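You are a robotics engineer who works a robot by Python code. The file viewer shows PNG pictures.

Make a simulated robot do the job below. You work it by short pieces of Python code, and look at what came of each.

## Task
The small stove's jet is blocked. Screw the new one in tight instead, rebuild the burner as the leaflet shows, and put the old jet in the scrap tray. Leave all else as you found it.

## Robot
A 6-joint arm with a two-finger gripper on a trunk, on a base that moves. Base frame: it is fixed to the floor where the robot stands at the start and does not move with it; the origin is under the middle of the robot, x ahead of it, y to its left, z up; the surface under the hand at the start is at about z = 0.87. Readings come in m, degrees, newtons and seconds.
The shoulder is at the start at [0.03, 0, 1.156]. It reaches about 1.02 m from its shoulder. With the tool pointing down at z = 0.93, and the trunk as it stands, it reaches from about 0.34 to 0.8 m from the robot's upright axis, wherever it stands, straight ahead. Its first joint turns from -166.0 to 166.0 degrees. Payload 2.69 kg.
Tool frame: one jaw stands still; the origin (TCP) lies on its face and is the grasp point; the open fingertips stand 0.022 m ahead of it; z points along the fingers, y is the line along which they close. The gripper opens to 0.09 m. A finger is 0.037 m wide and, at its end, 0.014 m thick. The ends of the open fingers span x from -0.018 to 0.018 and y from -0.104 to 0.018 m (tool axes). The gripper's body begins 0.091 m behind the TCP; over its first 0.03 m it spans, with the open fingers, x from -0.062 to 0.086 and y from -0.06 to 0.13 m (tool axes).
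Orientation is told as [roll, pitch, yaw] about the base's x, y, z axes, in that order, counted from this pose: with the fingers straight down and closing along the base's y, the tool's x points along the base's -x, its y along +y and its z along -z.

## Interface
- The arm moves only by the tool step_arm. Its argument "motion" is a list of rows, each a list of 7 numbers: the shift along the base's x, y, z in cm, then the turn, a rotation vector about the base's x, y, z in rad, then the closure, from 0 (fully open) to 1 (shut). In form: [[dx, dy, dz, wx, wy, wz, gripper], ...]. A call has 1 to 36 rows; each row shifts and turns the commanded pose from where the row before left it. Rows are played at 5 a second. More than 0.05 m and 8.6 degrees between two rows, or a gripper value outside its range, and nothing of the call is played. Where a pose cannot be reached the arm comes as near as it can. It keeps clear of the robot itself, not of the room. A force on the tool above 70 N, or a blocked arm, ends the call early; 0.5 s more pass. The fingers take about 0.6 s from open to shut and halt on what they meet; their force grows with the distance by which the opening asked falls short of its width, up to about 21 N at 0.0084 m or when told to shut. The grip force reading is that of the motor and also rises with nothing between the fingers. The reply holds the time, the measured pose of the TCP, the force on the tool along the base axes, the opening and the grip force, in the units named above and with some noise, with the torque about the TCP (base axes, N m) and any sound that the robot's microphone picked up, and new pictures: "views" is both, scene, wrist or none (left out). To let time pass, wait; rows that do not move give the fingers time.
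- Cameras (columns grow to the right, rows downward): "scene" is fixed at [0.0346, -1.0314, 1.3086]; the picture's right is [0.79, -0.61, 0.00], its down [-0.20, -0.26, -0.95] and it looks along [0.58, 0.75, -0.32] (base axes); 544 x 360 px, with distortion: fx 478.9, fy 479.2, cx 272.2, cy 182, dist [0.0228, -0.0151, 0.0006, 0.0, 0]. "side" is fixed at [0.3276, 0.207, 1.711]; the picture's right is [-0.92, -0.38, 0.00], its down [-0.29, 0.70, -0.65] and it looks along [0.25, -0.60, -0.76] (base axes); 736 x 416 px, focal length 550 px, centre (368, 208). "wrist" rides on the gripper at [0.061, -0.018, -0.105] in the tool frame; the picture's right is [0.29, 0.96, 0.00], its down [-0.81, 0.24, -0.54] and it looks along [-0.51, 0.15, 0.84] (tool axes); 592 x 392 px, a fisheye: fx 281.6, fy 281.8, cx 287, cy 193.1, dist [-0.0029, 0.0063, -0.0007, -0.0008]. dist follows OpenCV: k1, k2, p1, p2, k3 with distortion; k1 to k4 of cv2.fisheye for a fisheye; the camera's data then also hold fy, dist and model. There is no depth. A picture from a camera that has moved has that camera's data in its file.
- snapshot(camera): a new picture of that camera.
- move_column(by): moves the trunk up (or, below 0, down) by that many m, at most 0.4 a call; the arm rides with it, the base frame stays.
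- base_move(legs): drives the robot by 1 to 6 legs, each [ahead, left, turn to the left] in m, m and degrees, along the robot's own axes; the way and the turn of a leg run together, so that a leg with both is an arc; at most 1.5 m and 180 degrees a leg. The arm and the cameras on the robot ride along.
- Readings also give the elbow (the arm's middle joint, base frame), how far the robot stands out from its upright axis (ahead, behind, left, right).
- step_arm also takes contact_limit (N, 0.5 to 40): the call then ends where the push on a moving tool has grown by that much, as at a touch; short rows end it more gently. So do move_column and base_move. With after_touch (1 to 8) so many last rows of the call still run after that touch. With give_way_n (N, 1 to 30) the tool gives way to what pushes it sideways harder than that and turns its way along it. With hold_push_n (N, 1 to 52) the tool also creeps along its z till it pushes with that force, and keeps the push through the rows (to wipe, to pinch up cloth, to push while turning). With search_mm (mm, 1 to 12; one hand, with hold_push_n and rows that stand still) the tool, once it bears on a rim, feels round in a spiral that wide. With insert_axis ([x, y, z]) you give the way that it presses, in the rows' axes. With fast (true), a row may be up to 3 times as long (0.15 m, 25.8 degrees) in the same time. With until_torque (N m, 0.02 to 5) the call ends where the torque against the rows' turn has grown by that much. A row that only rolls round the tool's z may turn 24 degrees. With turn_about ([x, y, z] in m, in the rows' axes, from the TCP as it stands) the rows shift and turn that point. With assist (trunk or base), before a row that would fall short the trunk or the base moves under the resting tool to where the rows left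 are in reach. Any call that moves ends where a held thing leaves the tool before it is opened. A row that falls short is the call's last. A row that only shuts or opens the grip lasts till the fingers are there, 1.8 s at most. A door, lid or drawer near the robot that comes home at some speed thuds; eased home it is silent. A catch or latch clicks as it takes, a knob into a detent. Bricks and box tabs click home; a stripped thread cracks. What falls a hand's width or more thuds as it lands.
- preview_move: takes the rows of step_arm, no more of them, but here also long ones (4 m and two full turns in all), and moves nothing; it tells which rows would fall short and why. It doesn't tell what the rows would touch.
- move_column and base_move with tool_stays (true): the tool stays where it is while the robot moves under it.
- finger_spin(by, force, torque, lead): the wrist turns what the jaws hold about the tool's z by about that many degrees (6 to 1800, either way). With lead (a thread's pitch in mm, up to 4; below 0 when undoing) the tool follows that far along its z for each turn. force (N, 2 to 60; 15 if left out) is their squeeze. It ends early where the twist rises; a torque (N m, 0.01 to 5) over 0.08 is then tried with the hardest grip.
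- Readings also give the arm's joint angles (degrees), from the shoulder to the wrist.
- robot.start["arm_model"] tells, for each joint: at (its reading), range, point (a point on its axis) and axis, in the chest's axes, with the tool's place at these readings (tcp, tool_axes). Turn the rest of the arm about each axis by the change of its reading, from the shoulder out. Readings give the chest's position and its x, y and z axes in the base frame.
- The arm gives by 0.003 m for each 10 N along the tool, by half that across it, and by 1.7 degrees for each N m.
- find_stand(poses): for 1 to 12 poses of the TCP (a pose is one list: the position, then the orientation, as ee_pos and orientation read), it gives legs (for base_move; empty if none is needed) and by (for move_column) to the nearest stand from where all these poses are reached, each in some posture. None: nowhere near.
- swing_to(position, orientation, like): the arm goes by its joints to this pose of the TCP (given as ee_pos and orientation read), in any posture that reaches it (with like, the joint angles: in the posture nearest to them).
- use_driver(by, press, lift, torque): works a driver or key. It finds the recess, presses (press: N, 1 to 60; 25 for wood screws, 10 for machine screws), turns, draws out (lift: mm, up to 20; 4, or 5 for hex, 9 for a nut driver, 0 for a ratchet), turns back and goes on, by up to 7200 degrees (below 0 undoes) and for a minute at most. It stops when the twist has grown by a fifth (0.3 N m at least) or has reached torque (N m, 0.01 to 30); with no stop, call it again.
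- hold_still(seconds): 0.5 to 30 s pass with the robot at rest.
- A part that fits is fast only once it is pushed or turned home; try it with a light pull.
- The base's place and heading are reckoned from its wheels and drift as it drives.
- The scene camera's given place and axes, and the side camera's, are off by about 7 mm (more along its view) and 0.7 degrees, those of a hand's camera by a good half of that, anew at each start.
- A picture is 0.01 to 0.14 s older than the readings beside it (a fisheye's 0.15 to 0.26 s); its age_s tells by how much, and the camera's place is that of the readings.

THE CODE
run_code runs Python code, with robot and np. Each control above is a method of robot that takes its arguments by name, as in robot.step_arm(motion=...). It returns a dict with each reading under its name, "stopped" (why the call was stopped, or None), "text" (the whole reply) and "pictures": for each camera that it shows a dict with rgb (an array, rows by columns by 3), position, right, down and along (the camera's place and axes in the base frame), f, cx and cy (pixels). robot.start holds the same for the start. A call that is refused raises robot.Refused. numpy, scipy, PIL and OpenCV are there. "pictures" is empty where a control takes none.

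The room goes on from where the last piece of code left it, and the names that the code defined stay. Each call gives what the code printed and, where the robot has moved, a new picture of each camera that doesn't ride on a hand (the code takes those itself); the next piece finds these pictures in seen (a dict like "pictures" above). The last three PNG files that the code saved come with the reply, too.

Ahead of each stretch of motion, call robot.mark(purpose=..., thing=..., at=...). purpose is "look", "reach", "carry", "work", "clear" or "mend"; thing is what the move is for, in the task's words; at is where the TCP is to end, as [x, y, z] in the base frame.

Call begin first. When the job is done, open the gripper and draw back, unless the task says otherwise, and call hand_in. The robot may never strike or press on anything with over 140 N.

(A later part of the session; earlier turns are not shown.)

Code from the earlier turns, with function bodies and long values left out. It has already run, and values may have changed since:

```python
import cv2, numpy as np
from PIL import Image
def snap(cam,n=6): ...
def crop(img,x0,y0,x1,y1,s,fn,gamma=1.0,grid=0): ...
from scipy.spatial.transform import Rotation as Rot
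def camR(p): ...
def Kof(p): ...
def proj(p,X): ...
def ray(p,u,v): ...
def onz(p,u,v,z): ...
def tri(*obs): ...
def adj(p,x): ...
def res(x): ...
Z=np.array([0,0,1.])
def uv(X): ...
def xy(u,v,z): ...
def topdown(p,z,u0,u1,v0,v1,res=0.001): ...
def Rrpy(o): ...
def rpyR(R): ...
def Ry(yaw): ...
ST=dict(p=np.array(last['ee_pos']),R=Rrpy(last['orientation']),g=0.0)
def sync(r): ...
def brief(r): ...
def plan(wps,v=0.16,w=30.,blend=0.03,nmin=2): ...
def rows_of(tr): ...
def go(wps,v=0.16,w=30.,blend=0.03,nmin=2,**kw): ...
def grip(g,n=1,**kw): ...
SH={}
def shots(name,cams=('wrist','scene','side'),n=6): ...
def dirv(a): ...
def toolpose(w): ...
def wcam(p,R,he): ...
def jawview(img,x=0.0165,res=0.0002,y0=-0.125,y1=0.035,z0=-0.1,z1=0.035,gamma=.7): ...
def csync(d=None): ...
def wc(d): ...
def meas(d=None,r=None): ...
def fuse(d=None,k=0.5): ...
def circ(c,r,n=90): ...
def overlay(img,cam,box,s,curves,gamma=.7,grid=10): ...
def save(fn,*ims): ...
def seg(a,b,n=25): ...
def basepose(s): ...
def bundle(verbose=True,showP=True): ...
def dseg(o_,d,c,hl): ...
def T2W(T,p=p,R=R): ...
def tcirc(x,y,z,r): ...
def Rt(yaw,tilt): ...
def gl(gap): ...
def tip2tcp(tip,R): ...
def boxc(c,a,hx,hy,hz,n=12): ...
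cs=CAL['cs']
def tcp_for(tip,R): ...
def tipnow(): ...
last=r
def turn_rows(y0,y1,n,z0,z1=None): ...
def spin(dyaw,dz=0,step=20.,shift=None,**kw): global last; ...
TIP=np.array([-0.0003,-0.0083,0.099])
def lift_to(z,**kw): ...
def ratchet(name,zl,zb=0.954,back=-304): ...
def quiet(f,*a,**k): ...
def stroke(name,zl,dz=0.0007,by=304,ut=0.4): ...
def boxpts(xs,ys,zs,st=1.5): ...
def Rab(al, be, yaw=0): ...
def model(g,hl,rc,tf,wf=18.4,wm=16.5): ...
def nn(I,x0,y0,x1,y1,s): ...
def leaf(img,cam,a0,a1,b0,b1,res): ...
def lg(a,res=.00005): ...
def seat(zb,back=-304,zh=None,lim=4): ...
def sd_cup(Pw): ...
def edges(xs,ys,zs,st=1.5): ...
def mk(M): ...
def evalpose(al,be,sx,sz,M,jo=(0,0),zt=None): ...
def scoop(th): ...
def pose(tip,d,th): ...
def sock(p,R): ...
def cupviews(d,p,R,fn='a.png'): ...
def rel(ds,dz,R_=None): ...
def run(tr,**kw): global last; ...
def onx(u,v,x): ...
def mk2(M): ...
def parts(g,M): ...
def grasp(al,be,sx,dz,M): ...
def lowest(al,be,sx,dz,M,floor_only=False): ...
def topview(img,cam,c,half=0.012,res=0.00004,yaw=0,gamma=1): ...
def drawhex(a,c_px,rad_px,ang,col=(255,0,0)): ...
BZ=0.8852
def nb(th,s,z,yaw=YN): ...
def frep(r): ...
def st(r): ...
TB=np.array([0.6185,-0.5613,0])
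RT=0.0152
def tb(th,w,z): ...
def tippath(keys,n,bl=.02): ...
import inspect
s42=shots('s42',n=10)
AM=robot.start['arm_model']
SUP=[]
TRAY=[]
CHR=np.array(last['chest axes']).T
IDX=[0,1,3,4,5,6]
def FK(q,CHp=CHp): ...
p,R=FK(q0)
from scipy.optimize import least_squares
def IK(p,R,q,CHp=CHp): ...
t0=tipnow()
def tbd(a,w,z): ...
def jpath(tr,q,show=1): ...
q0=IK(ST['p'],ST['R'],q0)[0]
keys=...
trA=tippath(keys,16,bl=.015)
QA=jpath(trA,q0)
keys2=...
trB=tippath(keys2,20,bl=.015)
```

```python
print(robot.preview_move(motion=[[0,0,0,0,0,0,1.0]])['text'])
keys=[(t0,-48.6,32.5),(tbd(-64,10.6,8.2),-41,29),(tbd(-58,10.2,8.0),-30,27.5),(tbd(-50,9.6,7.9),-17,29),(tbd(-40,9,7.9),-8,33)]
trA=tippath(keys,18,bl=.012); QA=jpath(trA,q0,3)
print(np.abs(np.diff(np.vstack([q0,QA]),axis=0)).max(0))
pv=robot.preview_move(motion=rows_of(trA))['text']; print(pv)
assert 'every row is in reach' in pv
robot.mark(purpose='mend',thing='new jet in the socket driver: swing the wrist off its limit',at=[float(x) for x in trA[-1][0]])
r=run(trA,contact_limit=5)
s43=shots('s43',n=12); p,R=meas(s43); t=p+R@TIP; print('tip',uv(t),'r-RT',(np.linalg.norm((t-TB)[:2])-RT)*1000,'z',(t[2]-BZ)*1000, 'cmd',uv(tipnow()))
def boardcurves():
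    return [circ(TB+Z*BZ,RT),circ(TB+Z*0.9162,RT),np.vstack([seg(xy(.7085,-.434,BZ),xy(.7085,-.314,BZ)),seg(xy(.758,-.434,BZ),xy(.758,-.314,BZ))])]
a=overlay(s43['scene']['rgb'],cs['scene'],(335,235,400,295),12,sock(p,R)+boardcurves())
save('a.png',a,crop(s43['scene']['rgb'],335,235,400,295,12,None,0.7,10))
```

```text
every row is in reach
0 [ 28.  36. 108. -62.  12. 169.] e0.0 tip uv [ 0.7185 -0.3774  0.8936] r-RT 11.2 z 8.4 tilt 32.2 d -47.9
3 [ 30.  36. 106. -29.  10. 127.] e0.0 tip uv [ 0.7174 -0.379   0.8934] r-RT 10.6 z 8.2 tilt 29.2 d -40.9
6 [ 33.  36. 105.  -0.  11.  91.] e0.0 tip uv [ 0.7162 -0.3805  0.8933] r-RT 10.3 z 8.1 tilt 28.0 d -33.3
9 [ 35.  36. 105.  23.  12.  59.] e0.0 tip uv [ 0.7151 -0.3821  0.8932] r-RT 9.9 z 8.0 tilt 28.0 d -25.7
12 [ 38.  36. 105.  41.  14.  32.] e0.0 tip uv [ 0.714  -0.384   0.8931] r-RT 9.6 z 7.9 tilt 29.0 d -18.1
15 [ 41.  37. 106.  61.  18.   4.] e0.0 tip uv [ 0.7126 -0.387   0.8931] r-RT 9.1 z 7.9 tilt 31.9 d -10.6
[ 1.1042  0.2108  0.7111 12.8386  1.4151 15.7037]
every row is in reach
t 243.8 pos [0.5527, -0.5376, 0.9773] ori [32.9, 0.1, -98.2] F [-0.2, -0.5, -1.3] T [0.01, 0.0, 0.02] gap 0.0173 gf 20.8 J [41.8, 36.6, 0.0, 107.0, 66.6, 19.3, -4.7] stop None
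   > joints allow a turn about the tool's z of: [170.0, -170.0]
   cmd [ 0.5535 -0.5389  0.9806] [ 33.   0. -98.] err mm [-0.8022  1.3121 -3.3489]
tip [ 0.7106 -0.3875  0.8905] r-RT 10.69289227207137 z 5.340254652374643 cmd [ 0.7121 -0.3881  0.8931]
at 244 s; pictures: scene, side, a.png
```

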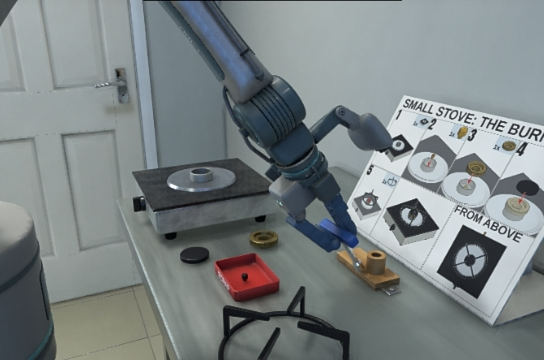

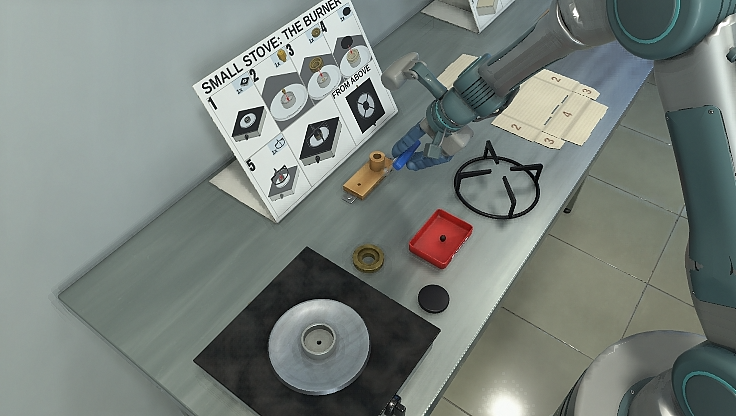

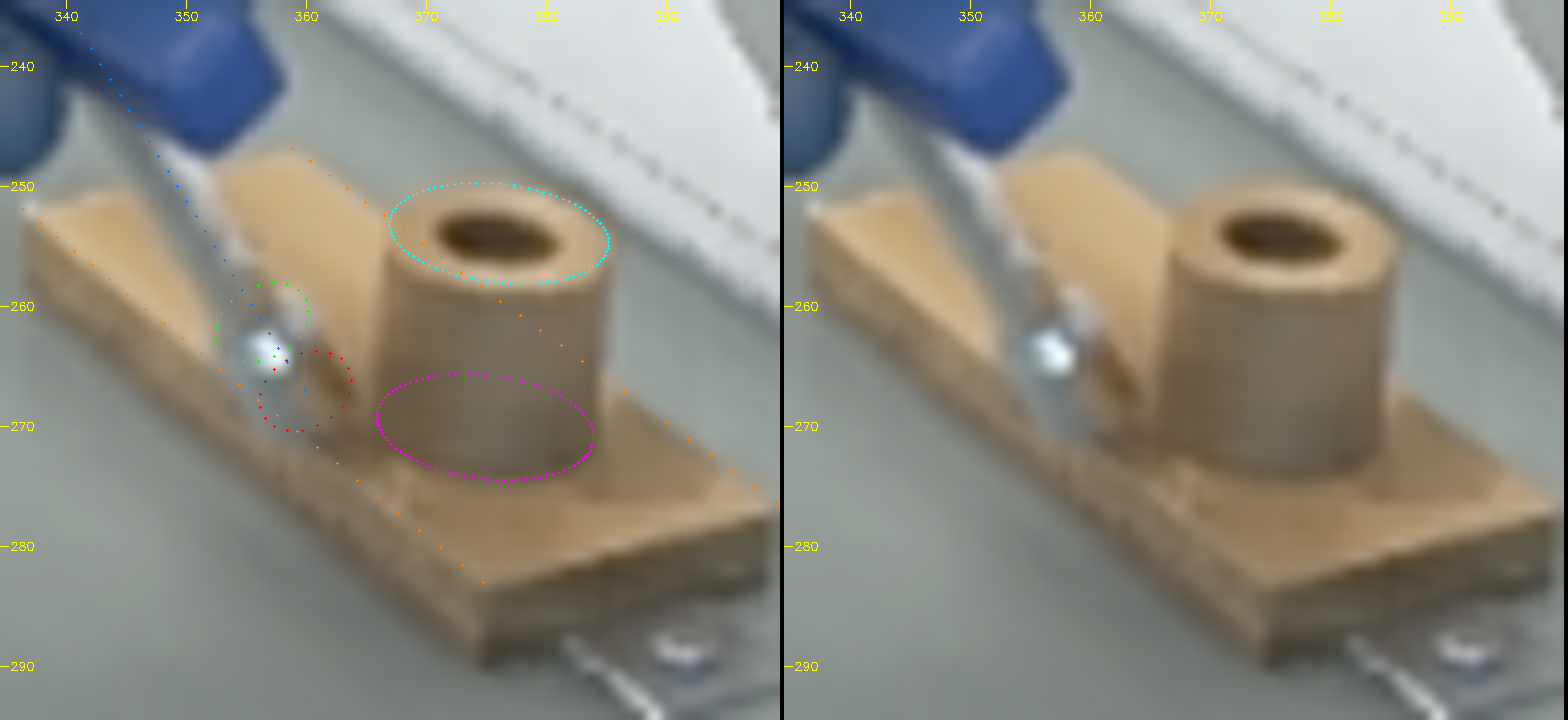

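```python
s43=shots('s43',n=30); p,R=meas(s43); t=p+R@TIP; print('tip',uv(t),'r-RT',(np.linalg.norm((t-TB)[:2])-RT)*1000,'z',(t[2]-BZ)*1000, 'cmd',uv(tipnow()))
pw,Rw=toolpose(s43['wrist']); print('wristcam only',uv(pw+Rw@TIP))
a=overlay(s43['side']['rgb'],cs['side'],(355,140,415,195),13,sock(p,R)+boardcurves())
save('a.png',a,crop(s43['side']['rgb'],355,140,415,195,13,None,0.8,10))
save('b.png',crop(s43['scene']['rgb'],345,250,378,282,24,None,0.7,10),crop(s42['scene']['rgb'],345,250,378,282,24,None,0.7,10))
Image.fromarray(s43['wrist']['rgb']).resize((1184,784),Image.BICUBIC).save('c.png')
```

```text
tip [ 0.7106 -0.3875  0.8905] r-RT 10.69289227207137 z 5.340254652374643 cmd [ 0.7121 -0.3881  0.8931]
wristcam only [ 0.7103 -0.3878  0.8914]
at 244 s; pictures: a.png, b.png, c.png
```

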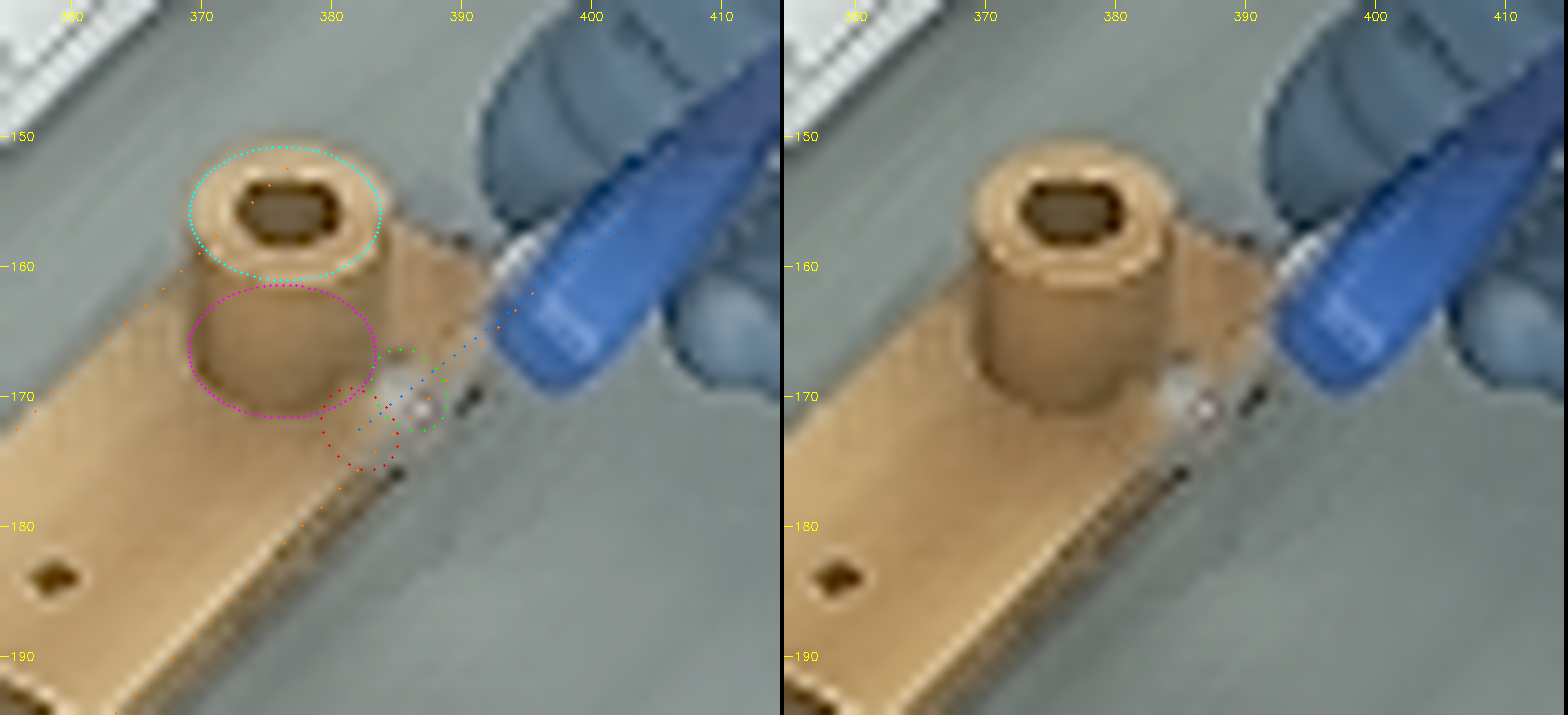

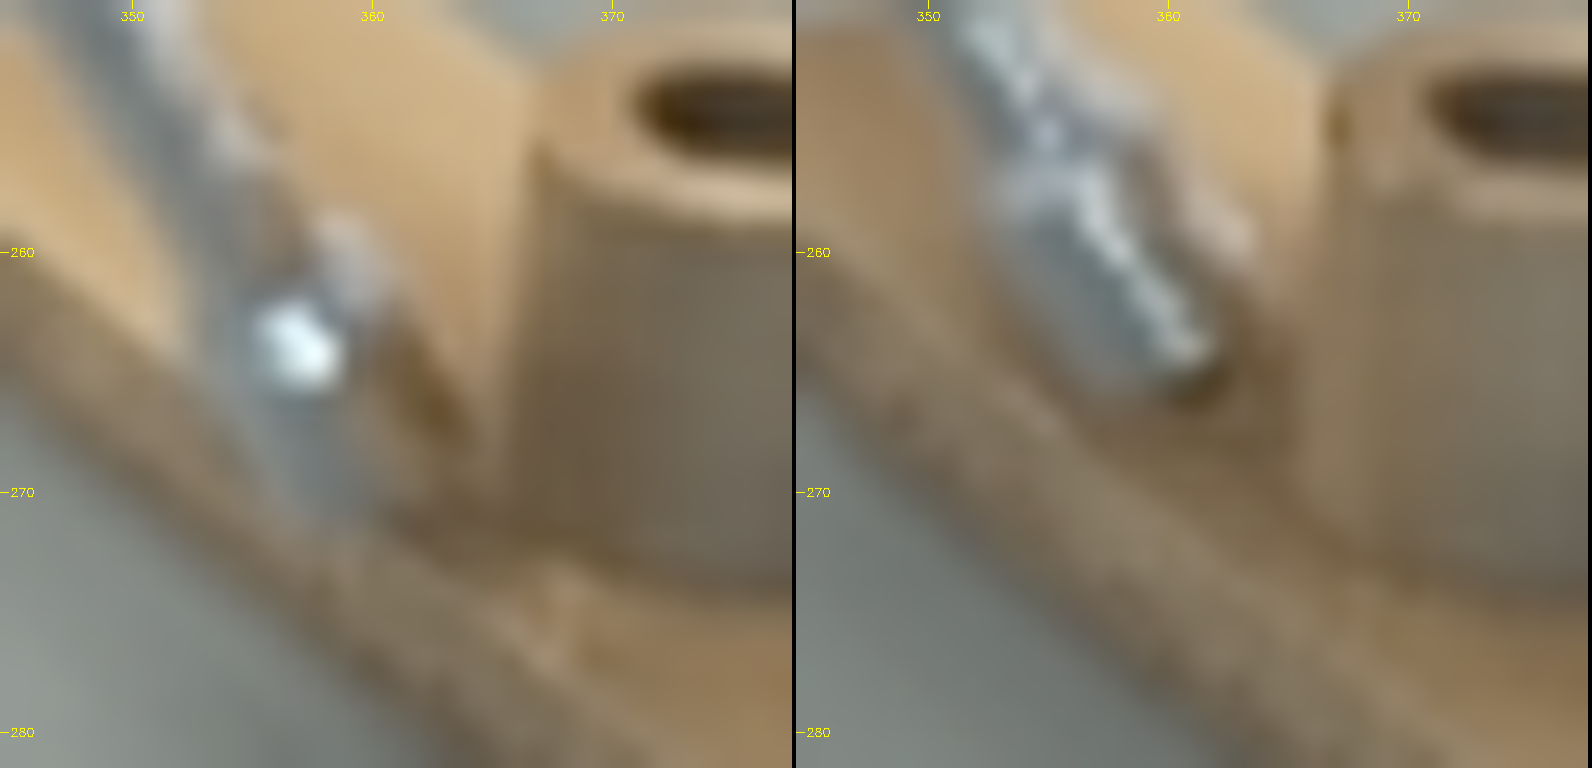

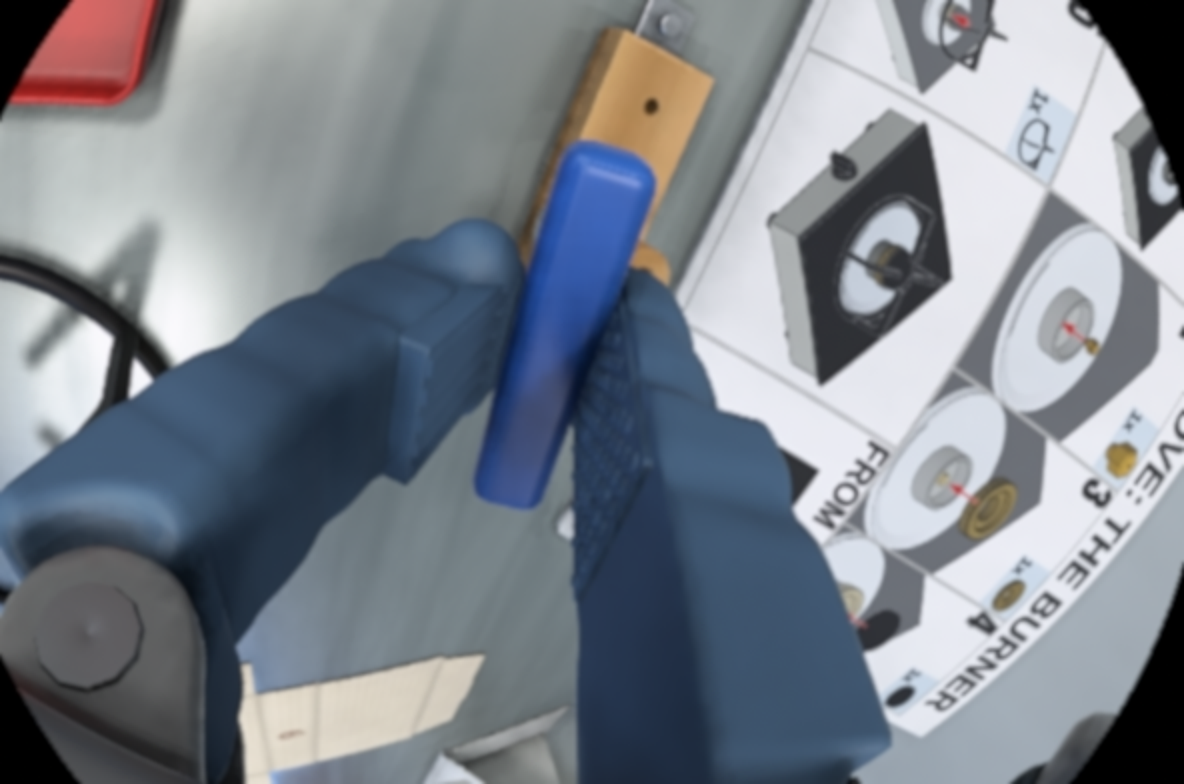

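```python
print(list(SH.keys()))
def enh(img,box,s,lo=None,hi=None,sat=1.0):
    x0,y0,x1,y1=box; a=img[y0:y1,x0:x1].astype(np.float32)
    g=a.mean(2,keepdims=True); a=g+(a-g)*sat
    lo=np.percentile(a,1) if lo is None else lo; hi=np.percentile(a,97) if hi is None else hi
    a=np.clip((a-lo)/(hi-lo),0,1)*255
    return cv2.resize(a.astype(np.uint8),None,fx=s,fy=s,interpolation=cv2.INTER_LANCZOS4)
save('a.png',enh(s43['scene']['rgb'],(348,255,374,280),28,40,150,1.5),enh(s42['scene']['rgb'],(348,252,374,277),28,40,150,1.5))
save('b.png',crop(s43['scene']['rgb'],180,190,460,340,5,None,0.8,20))
save('c.png',crop(s43['side']['rgb'],310,110,520,280,6,None,0.8,20))
```

```text
['s1', 's2', 's0', 's3', 's4', 's5', 's6', 's7', 's8', 's9', 's10', 's11', 's12', 's13', 's14', 's15', 's16', 's17', 's18', 's19', 's20', 's21', 's22', 's23', 's24', 's25', 's26', 's27', 'c2a', 's28', 'k4', 'k5', 'k6', 'k7', 's29', 'k8', 's30', 's31', 's32', 's33', 's34', 's35', 's36', 's37', 's38', 's39', 's40', 's41', 's42', 's43']
at 244 s; pictures: a.png, b.png, c.png
```

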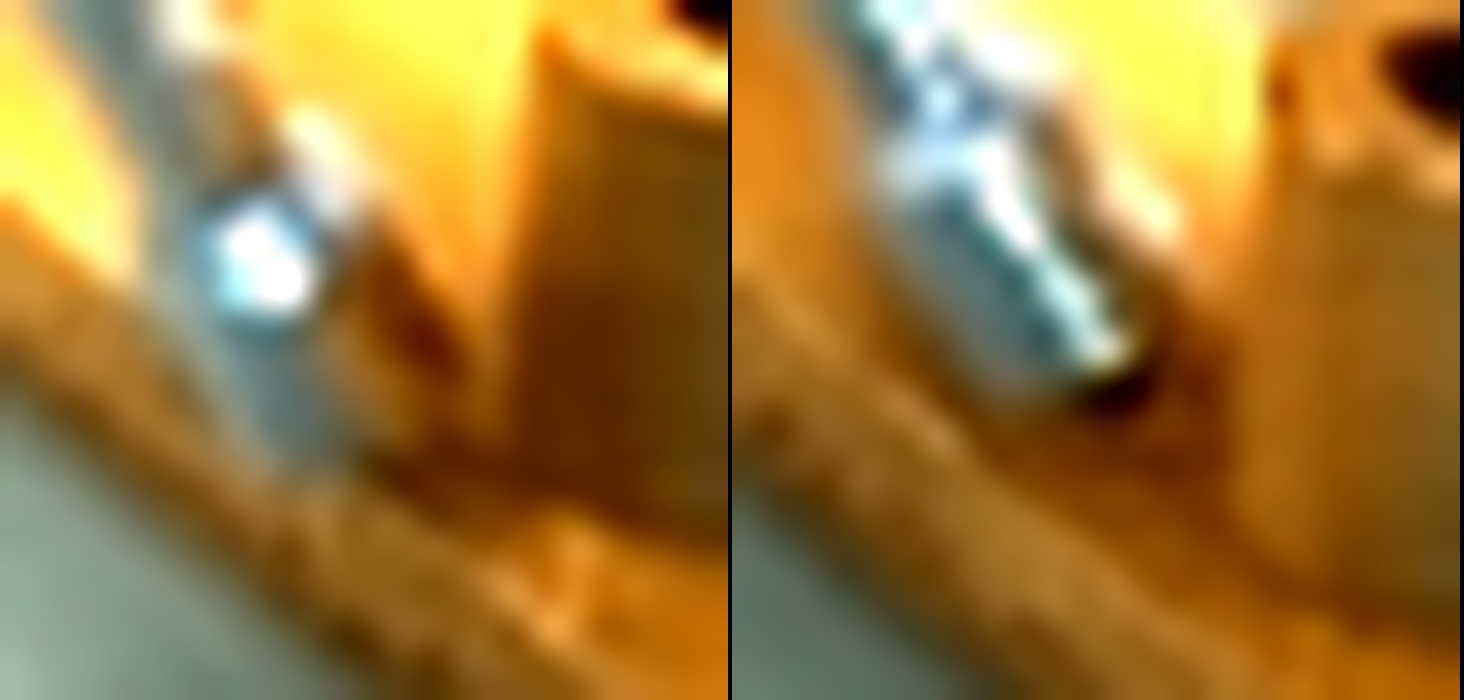

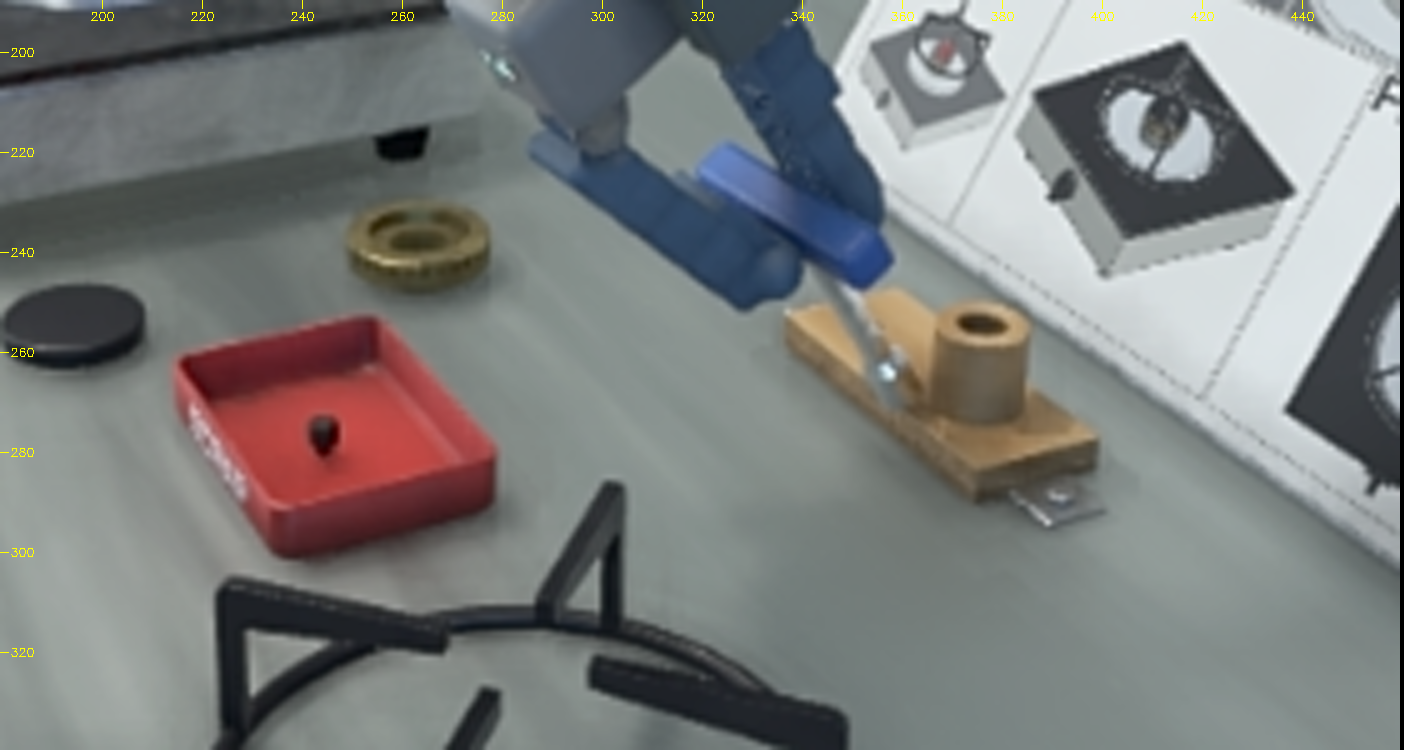

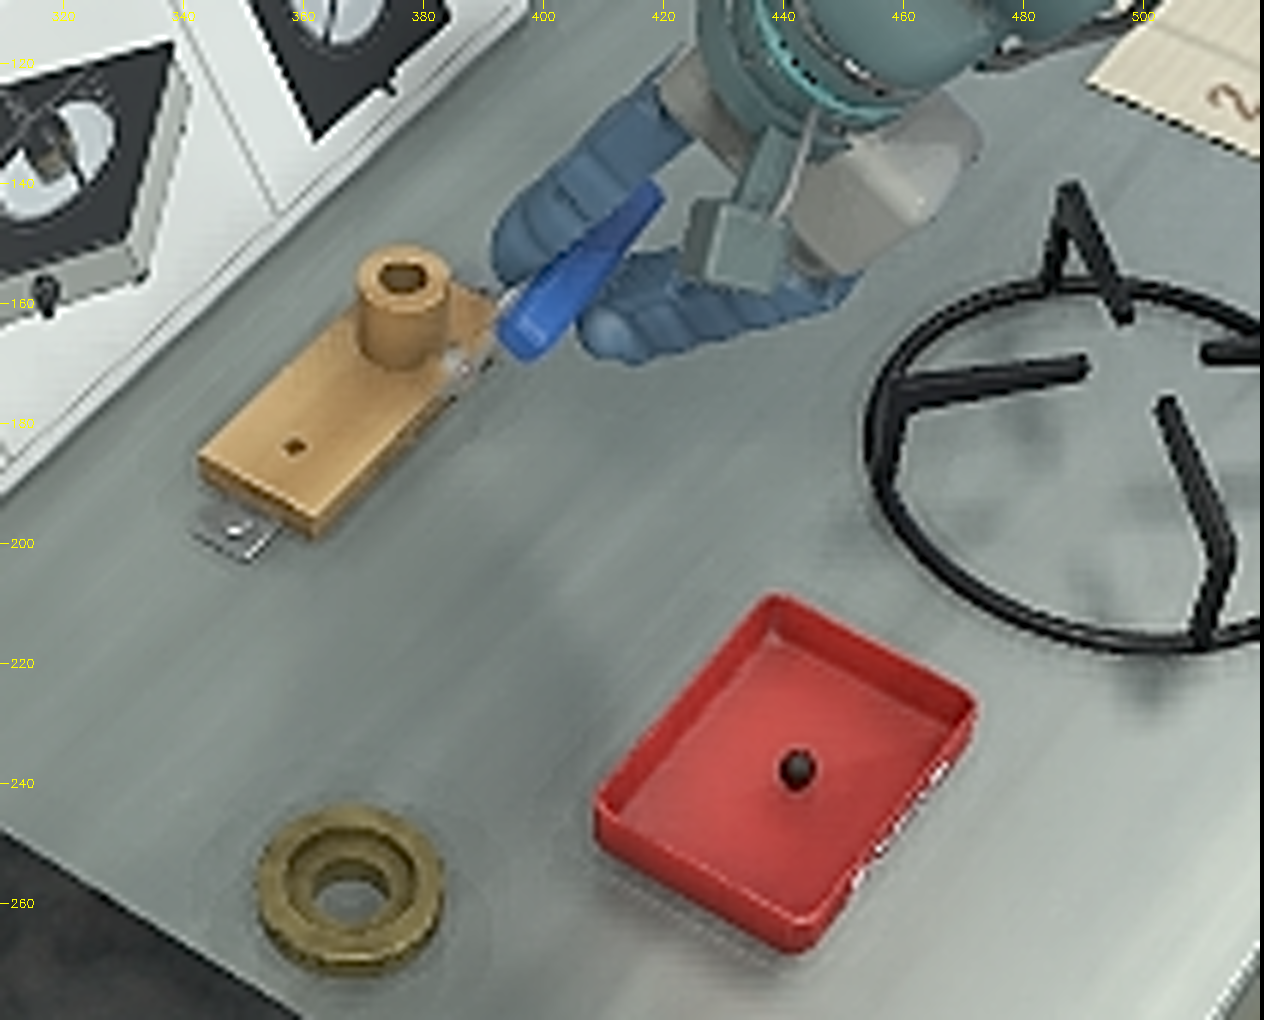

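```python
p,R=meas(s43); ST['R']=Rot.from_matrix([R,ST['R']]).mean().as_matrix(); ST['p']=tcp_for(xy(0.7105,-0.3877,BZ+0.0048),ST['R'])
t0=tipnow(); q0=IK(ST['p'],ST['R'],QA[-1])[0]
keys=[(t0,-8.1,32.9),(tbd(-31,9,6.0),-7,38),(tbd(-20,7.6,6.5),-8,45),(tbd(-14,7,7.2),-10,53)]
trA=tippath(keys,12,bl=.012); QA=jpath(trA,q0,2)
pv=robot.preview_move(motion=rows_of(trA))['text']; print(pv)
assert 'every row is in reach' in pv
robot.mark(purpose='carry',thing='new jet: scoop it up with the socket driver',at=[float(x) for x in trA[-1][0]])
r=run(trA,contact_limit=5)
def boardcheck(name):
    s=shots(name,n=16); p,R=meas(s); t=p+R@TIP; print('tip',uv(t),'r-RT',(np.linalg.norm((t-TB)[:2])-RT)*1000,'z',(t[2]-BZ)*1000, 'cmd',uv(tipnow()))
    p,R=ST['p'],ST['R']
    save('a.png',overlay(s['scene']['rgb'],cs['scene'],(345,240,390,285),17,sock(p,R)+boardcurves()),enh(s['scene']['rgb'],(345,240,390,285),17,30,190,1.2))
    save('b.png',overlay(s['side']['rgb'],cs['side'],(362,142,407,187),17,sock(p,R)+boardcurves()),enh(s['side']['rgb'],(362,142,407,187),17,40,210,1.2))
    return s
s44=boardcheck('s44')
```

```text
0 [ 42.  37. 107.  69.  20.  -8.] e0.0 tip uv [ 0.7105 -0.3882  0.8901] r-RT 10.4 z 4.9 tilt 33.5 d -8.0
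2 [ 44.  37. 109.  84.  21. -25.] e0.0 tip uv [ 0.7107 -0.3909  0.8909] r-RT 9.3 z 5.7 tilt 37.1 d -7.4
4 [ 45.  38. 112.  99.  24. -40.] e0.0 tip uv [ 0.7109 -0.3937  0.8914] r-RT 8.3 z 6.2 tilt 41.0 d -7.4
6 [ 46.  38. 114. 111.  28. -53.] e0.0 tip uv [ 0.7112 -0.396   0.8917] r-RT 7.6 z 6.5 tilt 45.0 d -8.1
8 [ 47.  39. 117. 120.  33. -62.] e0.0 tip uv [ 0.7114 -0.3975  0.892 ] r-RT 7.3 z 6.8 tilt 48.9 d -9.0
10 [ 48.  40. 119. 126.  38. -69.] e0.0 tip uv [ 0.7116 -0.3986  0.8923] r-RT 7.0 z 7.1 tilt 52.4 d -9.9
every row is in reach
t 246.6 pos [0.523, -0.5423, 0.9608] ori [53.0, -0.1, -100.1] F [-2.5, 0.7, -0.9] T [0.04, 0.06, -0.01] gap 0.0173 gf 20.6 J [48.1, 39.9, 0.0, 119.6, 127.4, 38.6, -69.8] stop None
   > joints allow a turn about the tool's z of: [240.0, -100.0]
   cmd [ 0.5241 -0.5428  0.9586] [  53.    0. -100.] err mm [-1.067   0.4718  2.1916]
tip [ 0.7108 -0.3992  0.8952] r-RT 7.876479795255723 z 10.014561289672708 cmd [ 0.7116 -0.3987  0.8924]
at 247 s; pictures: scene, side, a.png, b.png
```

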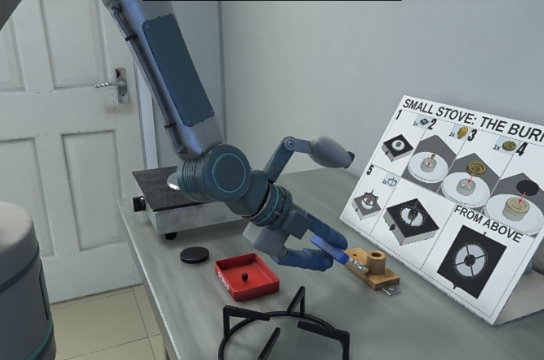

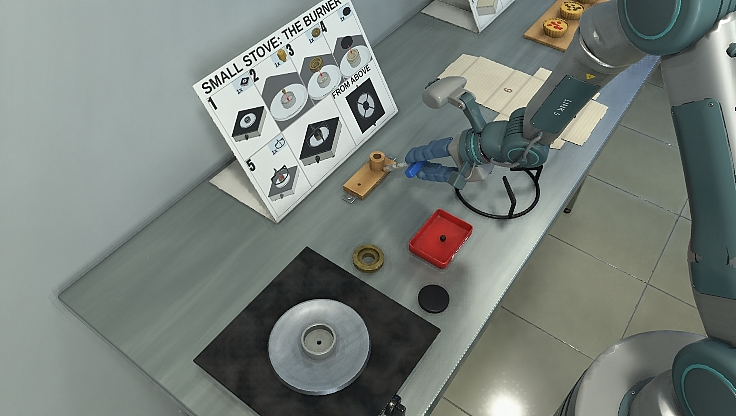

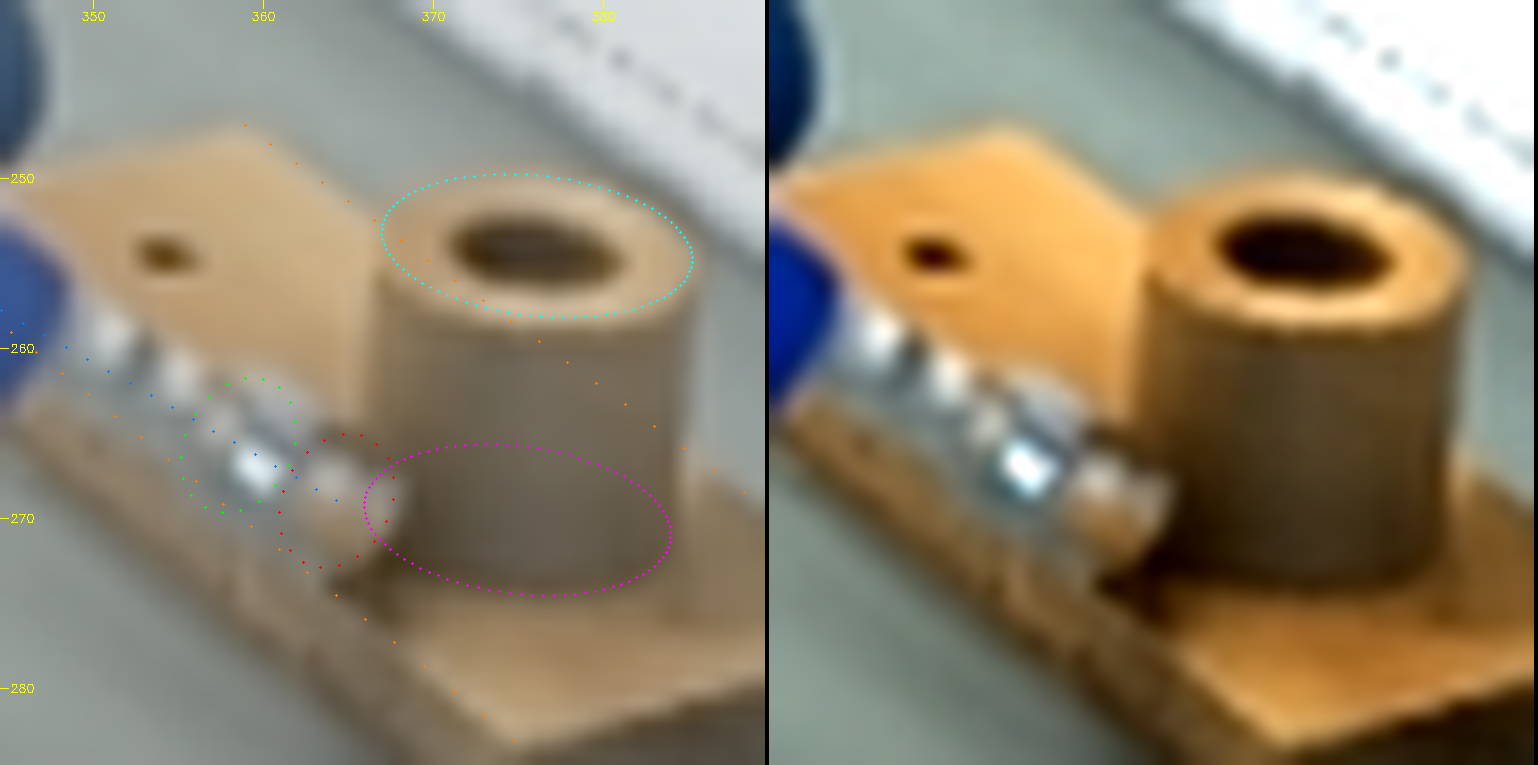

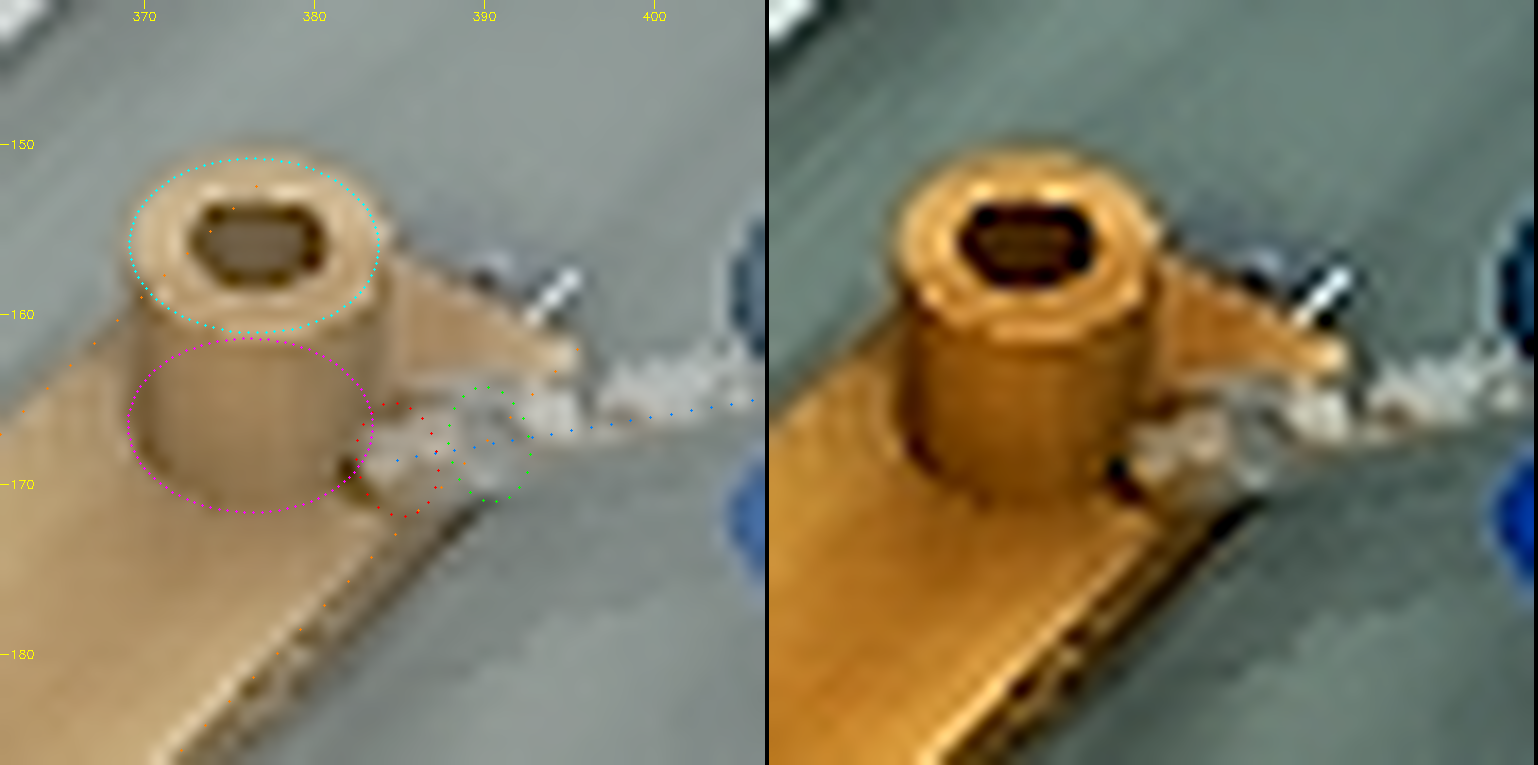

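```python
t0=tipnow(); q0=QA[-1]
keys=[(t0,-10,53),(tbd(-14,7,10),-12,62),(tbd(-14,7,15),-13.3,70),(tbd(-14,7,22),-13.7,75.5),(tbd(-14,7,30),-13.7,79),(tbd(-14,7.5,42),-13.7,82.5),(tbd(-14,9,72),-13,89),(tbd(-14,12,105),-11,93)]
trB=tippath(keys,20,bl=.012); QB=jpath(trB,q0,2)
pv=robot.preview_move(motion=rows_of(trB))['text']; print(pv)
assert 'every row is in reach' in pv
robot.mark(purpose='carry',thing='new jet: scoop it up with the socket driver',at=[float(x) for x in trB[-1][0]])
r=run(trB,contact_limit=6)
s45=shots('s45',n=16); p,R=meas(s45); t=p+R@TIP; print(t,tipnow())
out=[]
for c,h in (('scene',20),('side',18)):
    q=proj(cs[c],t)[0].astype(int); box=(q[0]-h,q[1]-h,q[0]+h,q[1]+h)
    out+= [overlay(s45[c]['rgb'],cs[c],box,360//h//1,sock(p,R))]
save('a.png',*out)
```

```text
0 [ 48.  41. 119. 128.  40. -71.] e0.0 tip uv [ 0.7116 -0.3987  0.8926] r-RT 7.0 z 7.4 tilt 53.7 d -10.2
2 [ 49.  43. 121. 133.  46. -76.] e0.0 tip uv [ 0.7116 -0.3987  0.8939] r-RT 7.0 z 8.7 tilt 57.9 d -11.1
4 [ 50.  45. 123. 137.  54. -81.] e0.0 tip uv [ 0.7116 -0.3987  0.896 ] r-RT 7.0 z 10.8 tilt 63.0 d -12.1
6 [ 50.  48. 124. 140.  62. -85.] e0.0 tip uv [ 0.7116 -0.3987  0.8991] r-RT 7.0 z 13.9 tilt 68.1 d -13.0
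8 [ 51.  51. 125. 141.  70. -87.] e0.0 tip uv [ 0.7116 -0.3987  0.9043] r-RT 7.0 z 19.1 tilt 73.2 d -13.5
10 [ 52.  54. 125. 142.  77. -89.] e0.0 tip uv [ 0.7116 -0.3987  0.9141] r-RT 7.1 z 28.9 tilt 78.3 d -13.7
12 [ 52.  56. 125. 141.  83. -90.] e0.0 tip uv [ 0.7109 -0.3987  0.9308] r-RT 7.7 z 45.6 tilt 83.2 d -13.6
14 [ 53.  56. 124. 140.  88. -91.] e0.0 tip uv [ 0.7099 -0.3987  0.9508] r-RT 8.7 z 65.6 tilt 87.5 d -13.1
16 [ 54.  56. 124. 138.  91. -90.] e0.0 tip uv [ 0.7084 -0.3987  0.9711] r-RT 10.3 z 85.9 tilt 90.7 d -12.2
18 [ 54.  55. 124. 136.  92. -90.] e0.0 tip uv [ 0.7069 -0.3987  0.9877] r-RT 11.8 z 102.5 tilt 92.7 d -11.1
every row is in reach
t 251.4 pos [0.4961, -0.5355, 0.9955] ori [92.7, 0.0, -101.2] F [-0.1, -0.5, -0.7] T [-0.03, -0.01, -0.01] gap 0.0173 gf 20.7 J [54.1, 54.5, 0.0, 124.7, 136.8, 92.2, -89.5] stop None
   > joints allow a turn about the tool's z of: [260.0, -80.0]
   cmd [ 0.4947 -0.5355  0.9933] [  93.    0. -101.] err mm [ 1.4091 -0.0219  2.1926]
[ 0.5929 -0.5556  0.9921] [ 0.5921 -0.5547  0.9902]
at 251 s; pictures: scene, side, a.png
```

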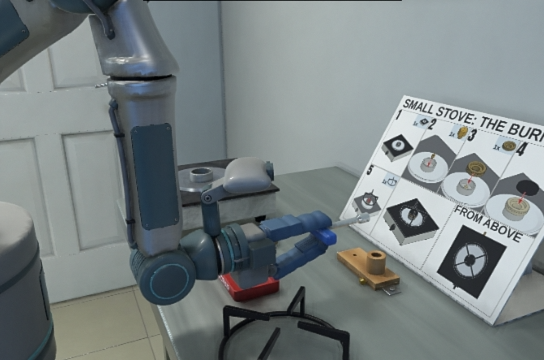

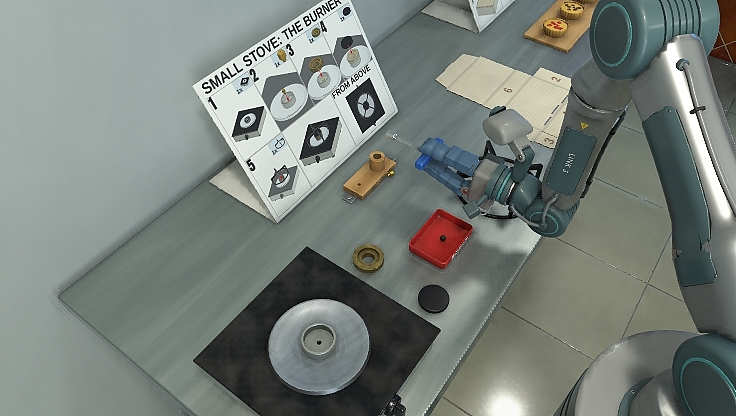

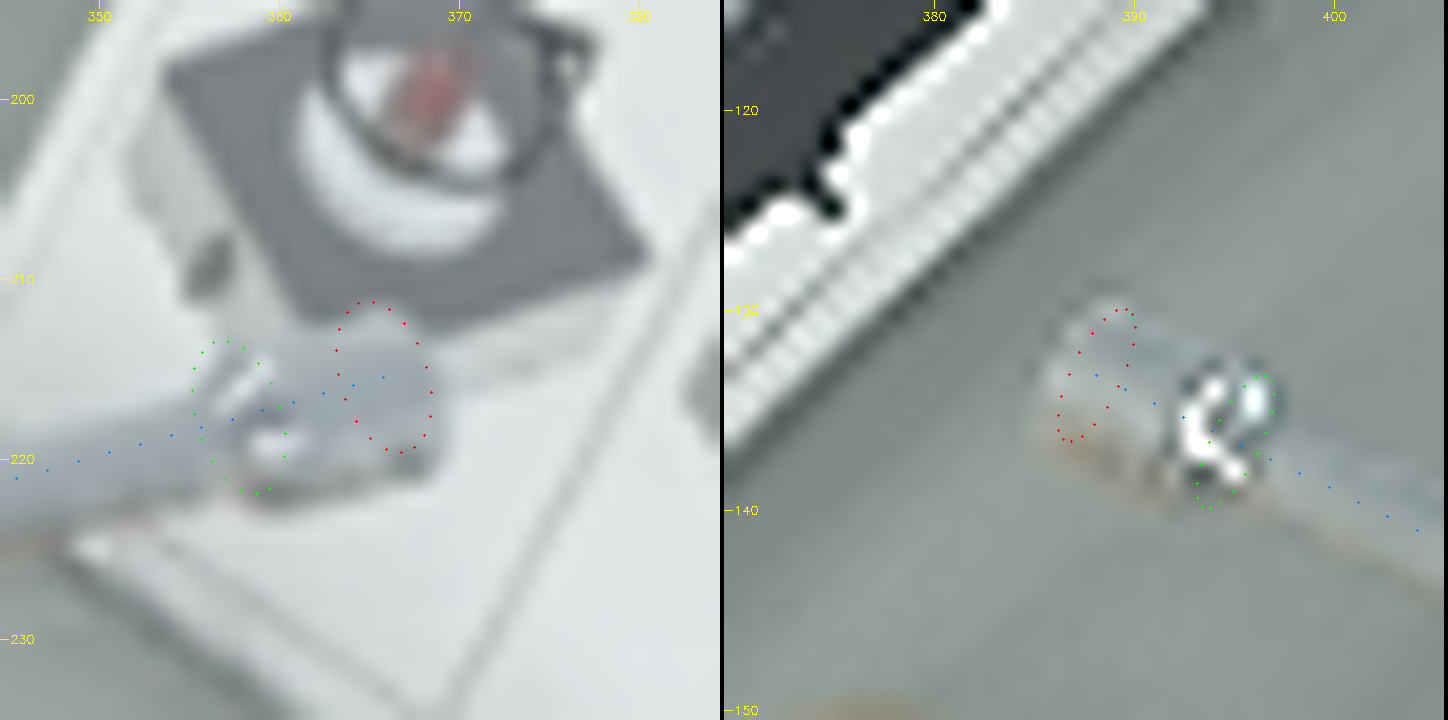

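```python
save('a.png',crop(s45['scene']['rgb'],330,240,410,305,16,None,0.8,10))
save('b.png',crop(s45['side']['rgb'],335,140,410,210,15,None,0.8,10))
Image.fromarray(s45['wrist']['rgb']).resize((1184,784),Image.BICUBIC).save('c.png')
print(r['text'])
```

```text
t: 251.4
ee_pos: [0.4961, -0.5355, 0.9955]
orientation: [92.7, 0.0, -101.2]
wrist_force: [-0.1, -0.5, -0.7]
wrist_torque: [-0.03, -0.01, -0.01]
finger_gap: 0.0173
finger_force: 20.7
joint angles: [54.1, 54.5, 0.0, 124.7, 136.8, 92.2, -89.5]
elbow: [0.2342, -0.4482, 1.3584]
joints allow a turn about the tool's z of: [260.0, -80.0]
trunk travel left (down, up): [-0.225, 0.315]
robot x, y, heading: [-0.0012, -0.1664, -0.3]
stands out: [0.524, 0.27, 0.27, 0.422]
chest position: [0.0019, -0.1667, 1.1564]
chest axes: [[1.0, -0.0054, -0.0023], [0.0054, 1.0, 0.0023], [0.0023, -0.0023, 1.0]]
at 251 s; pictures: a.png, b.png, c.png
```

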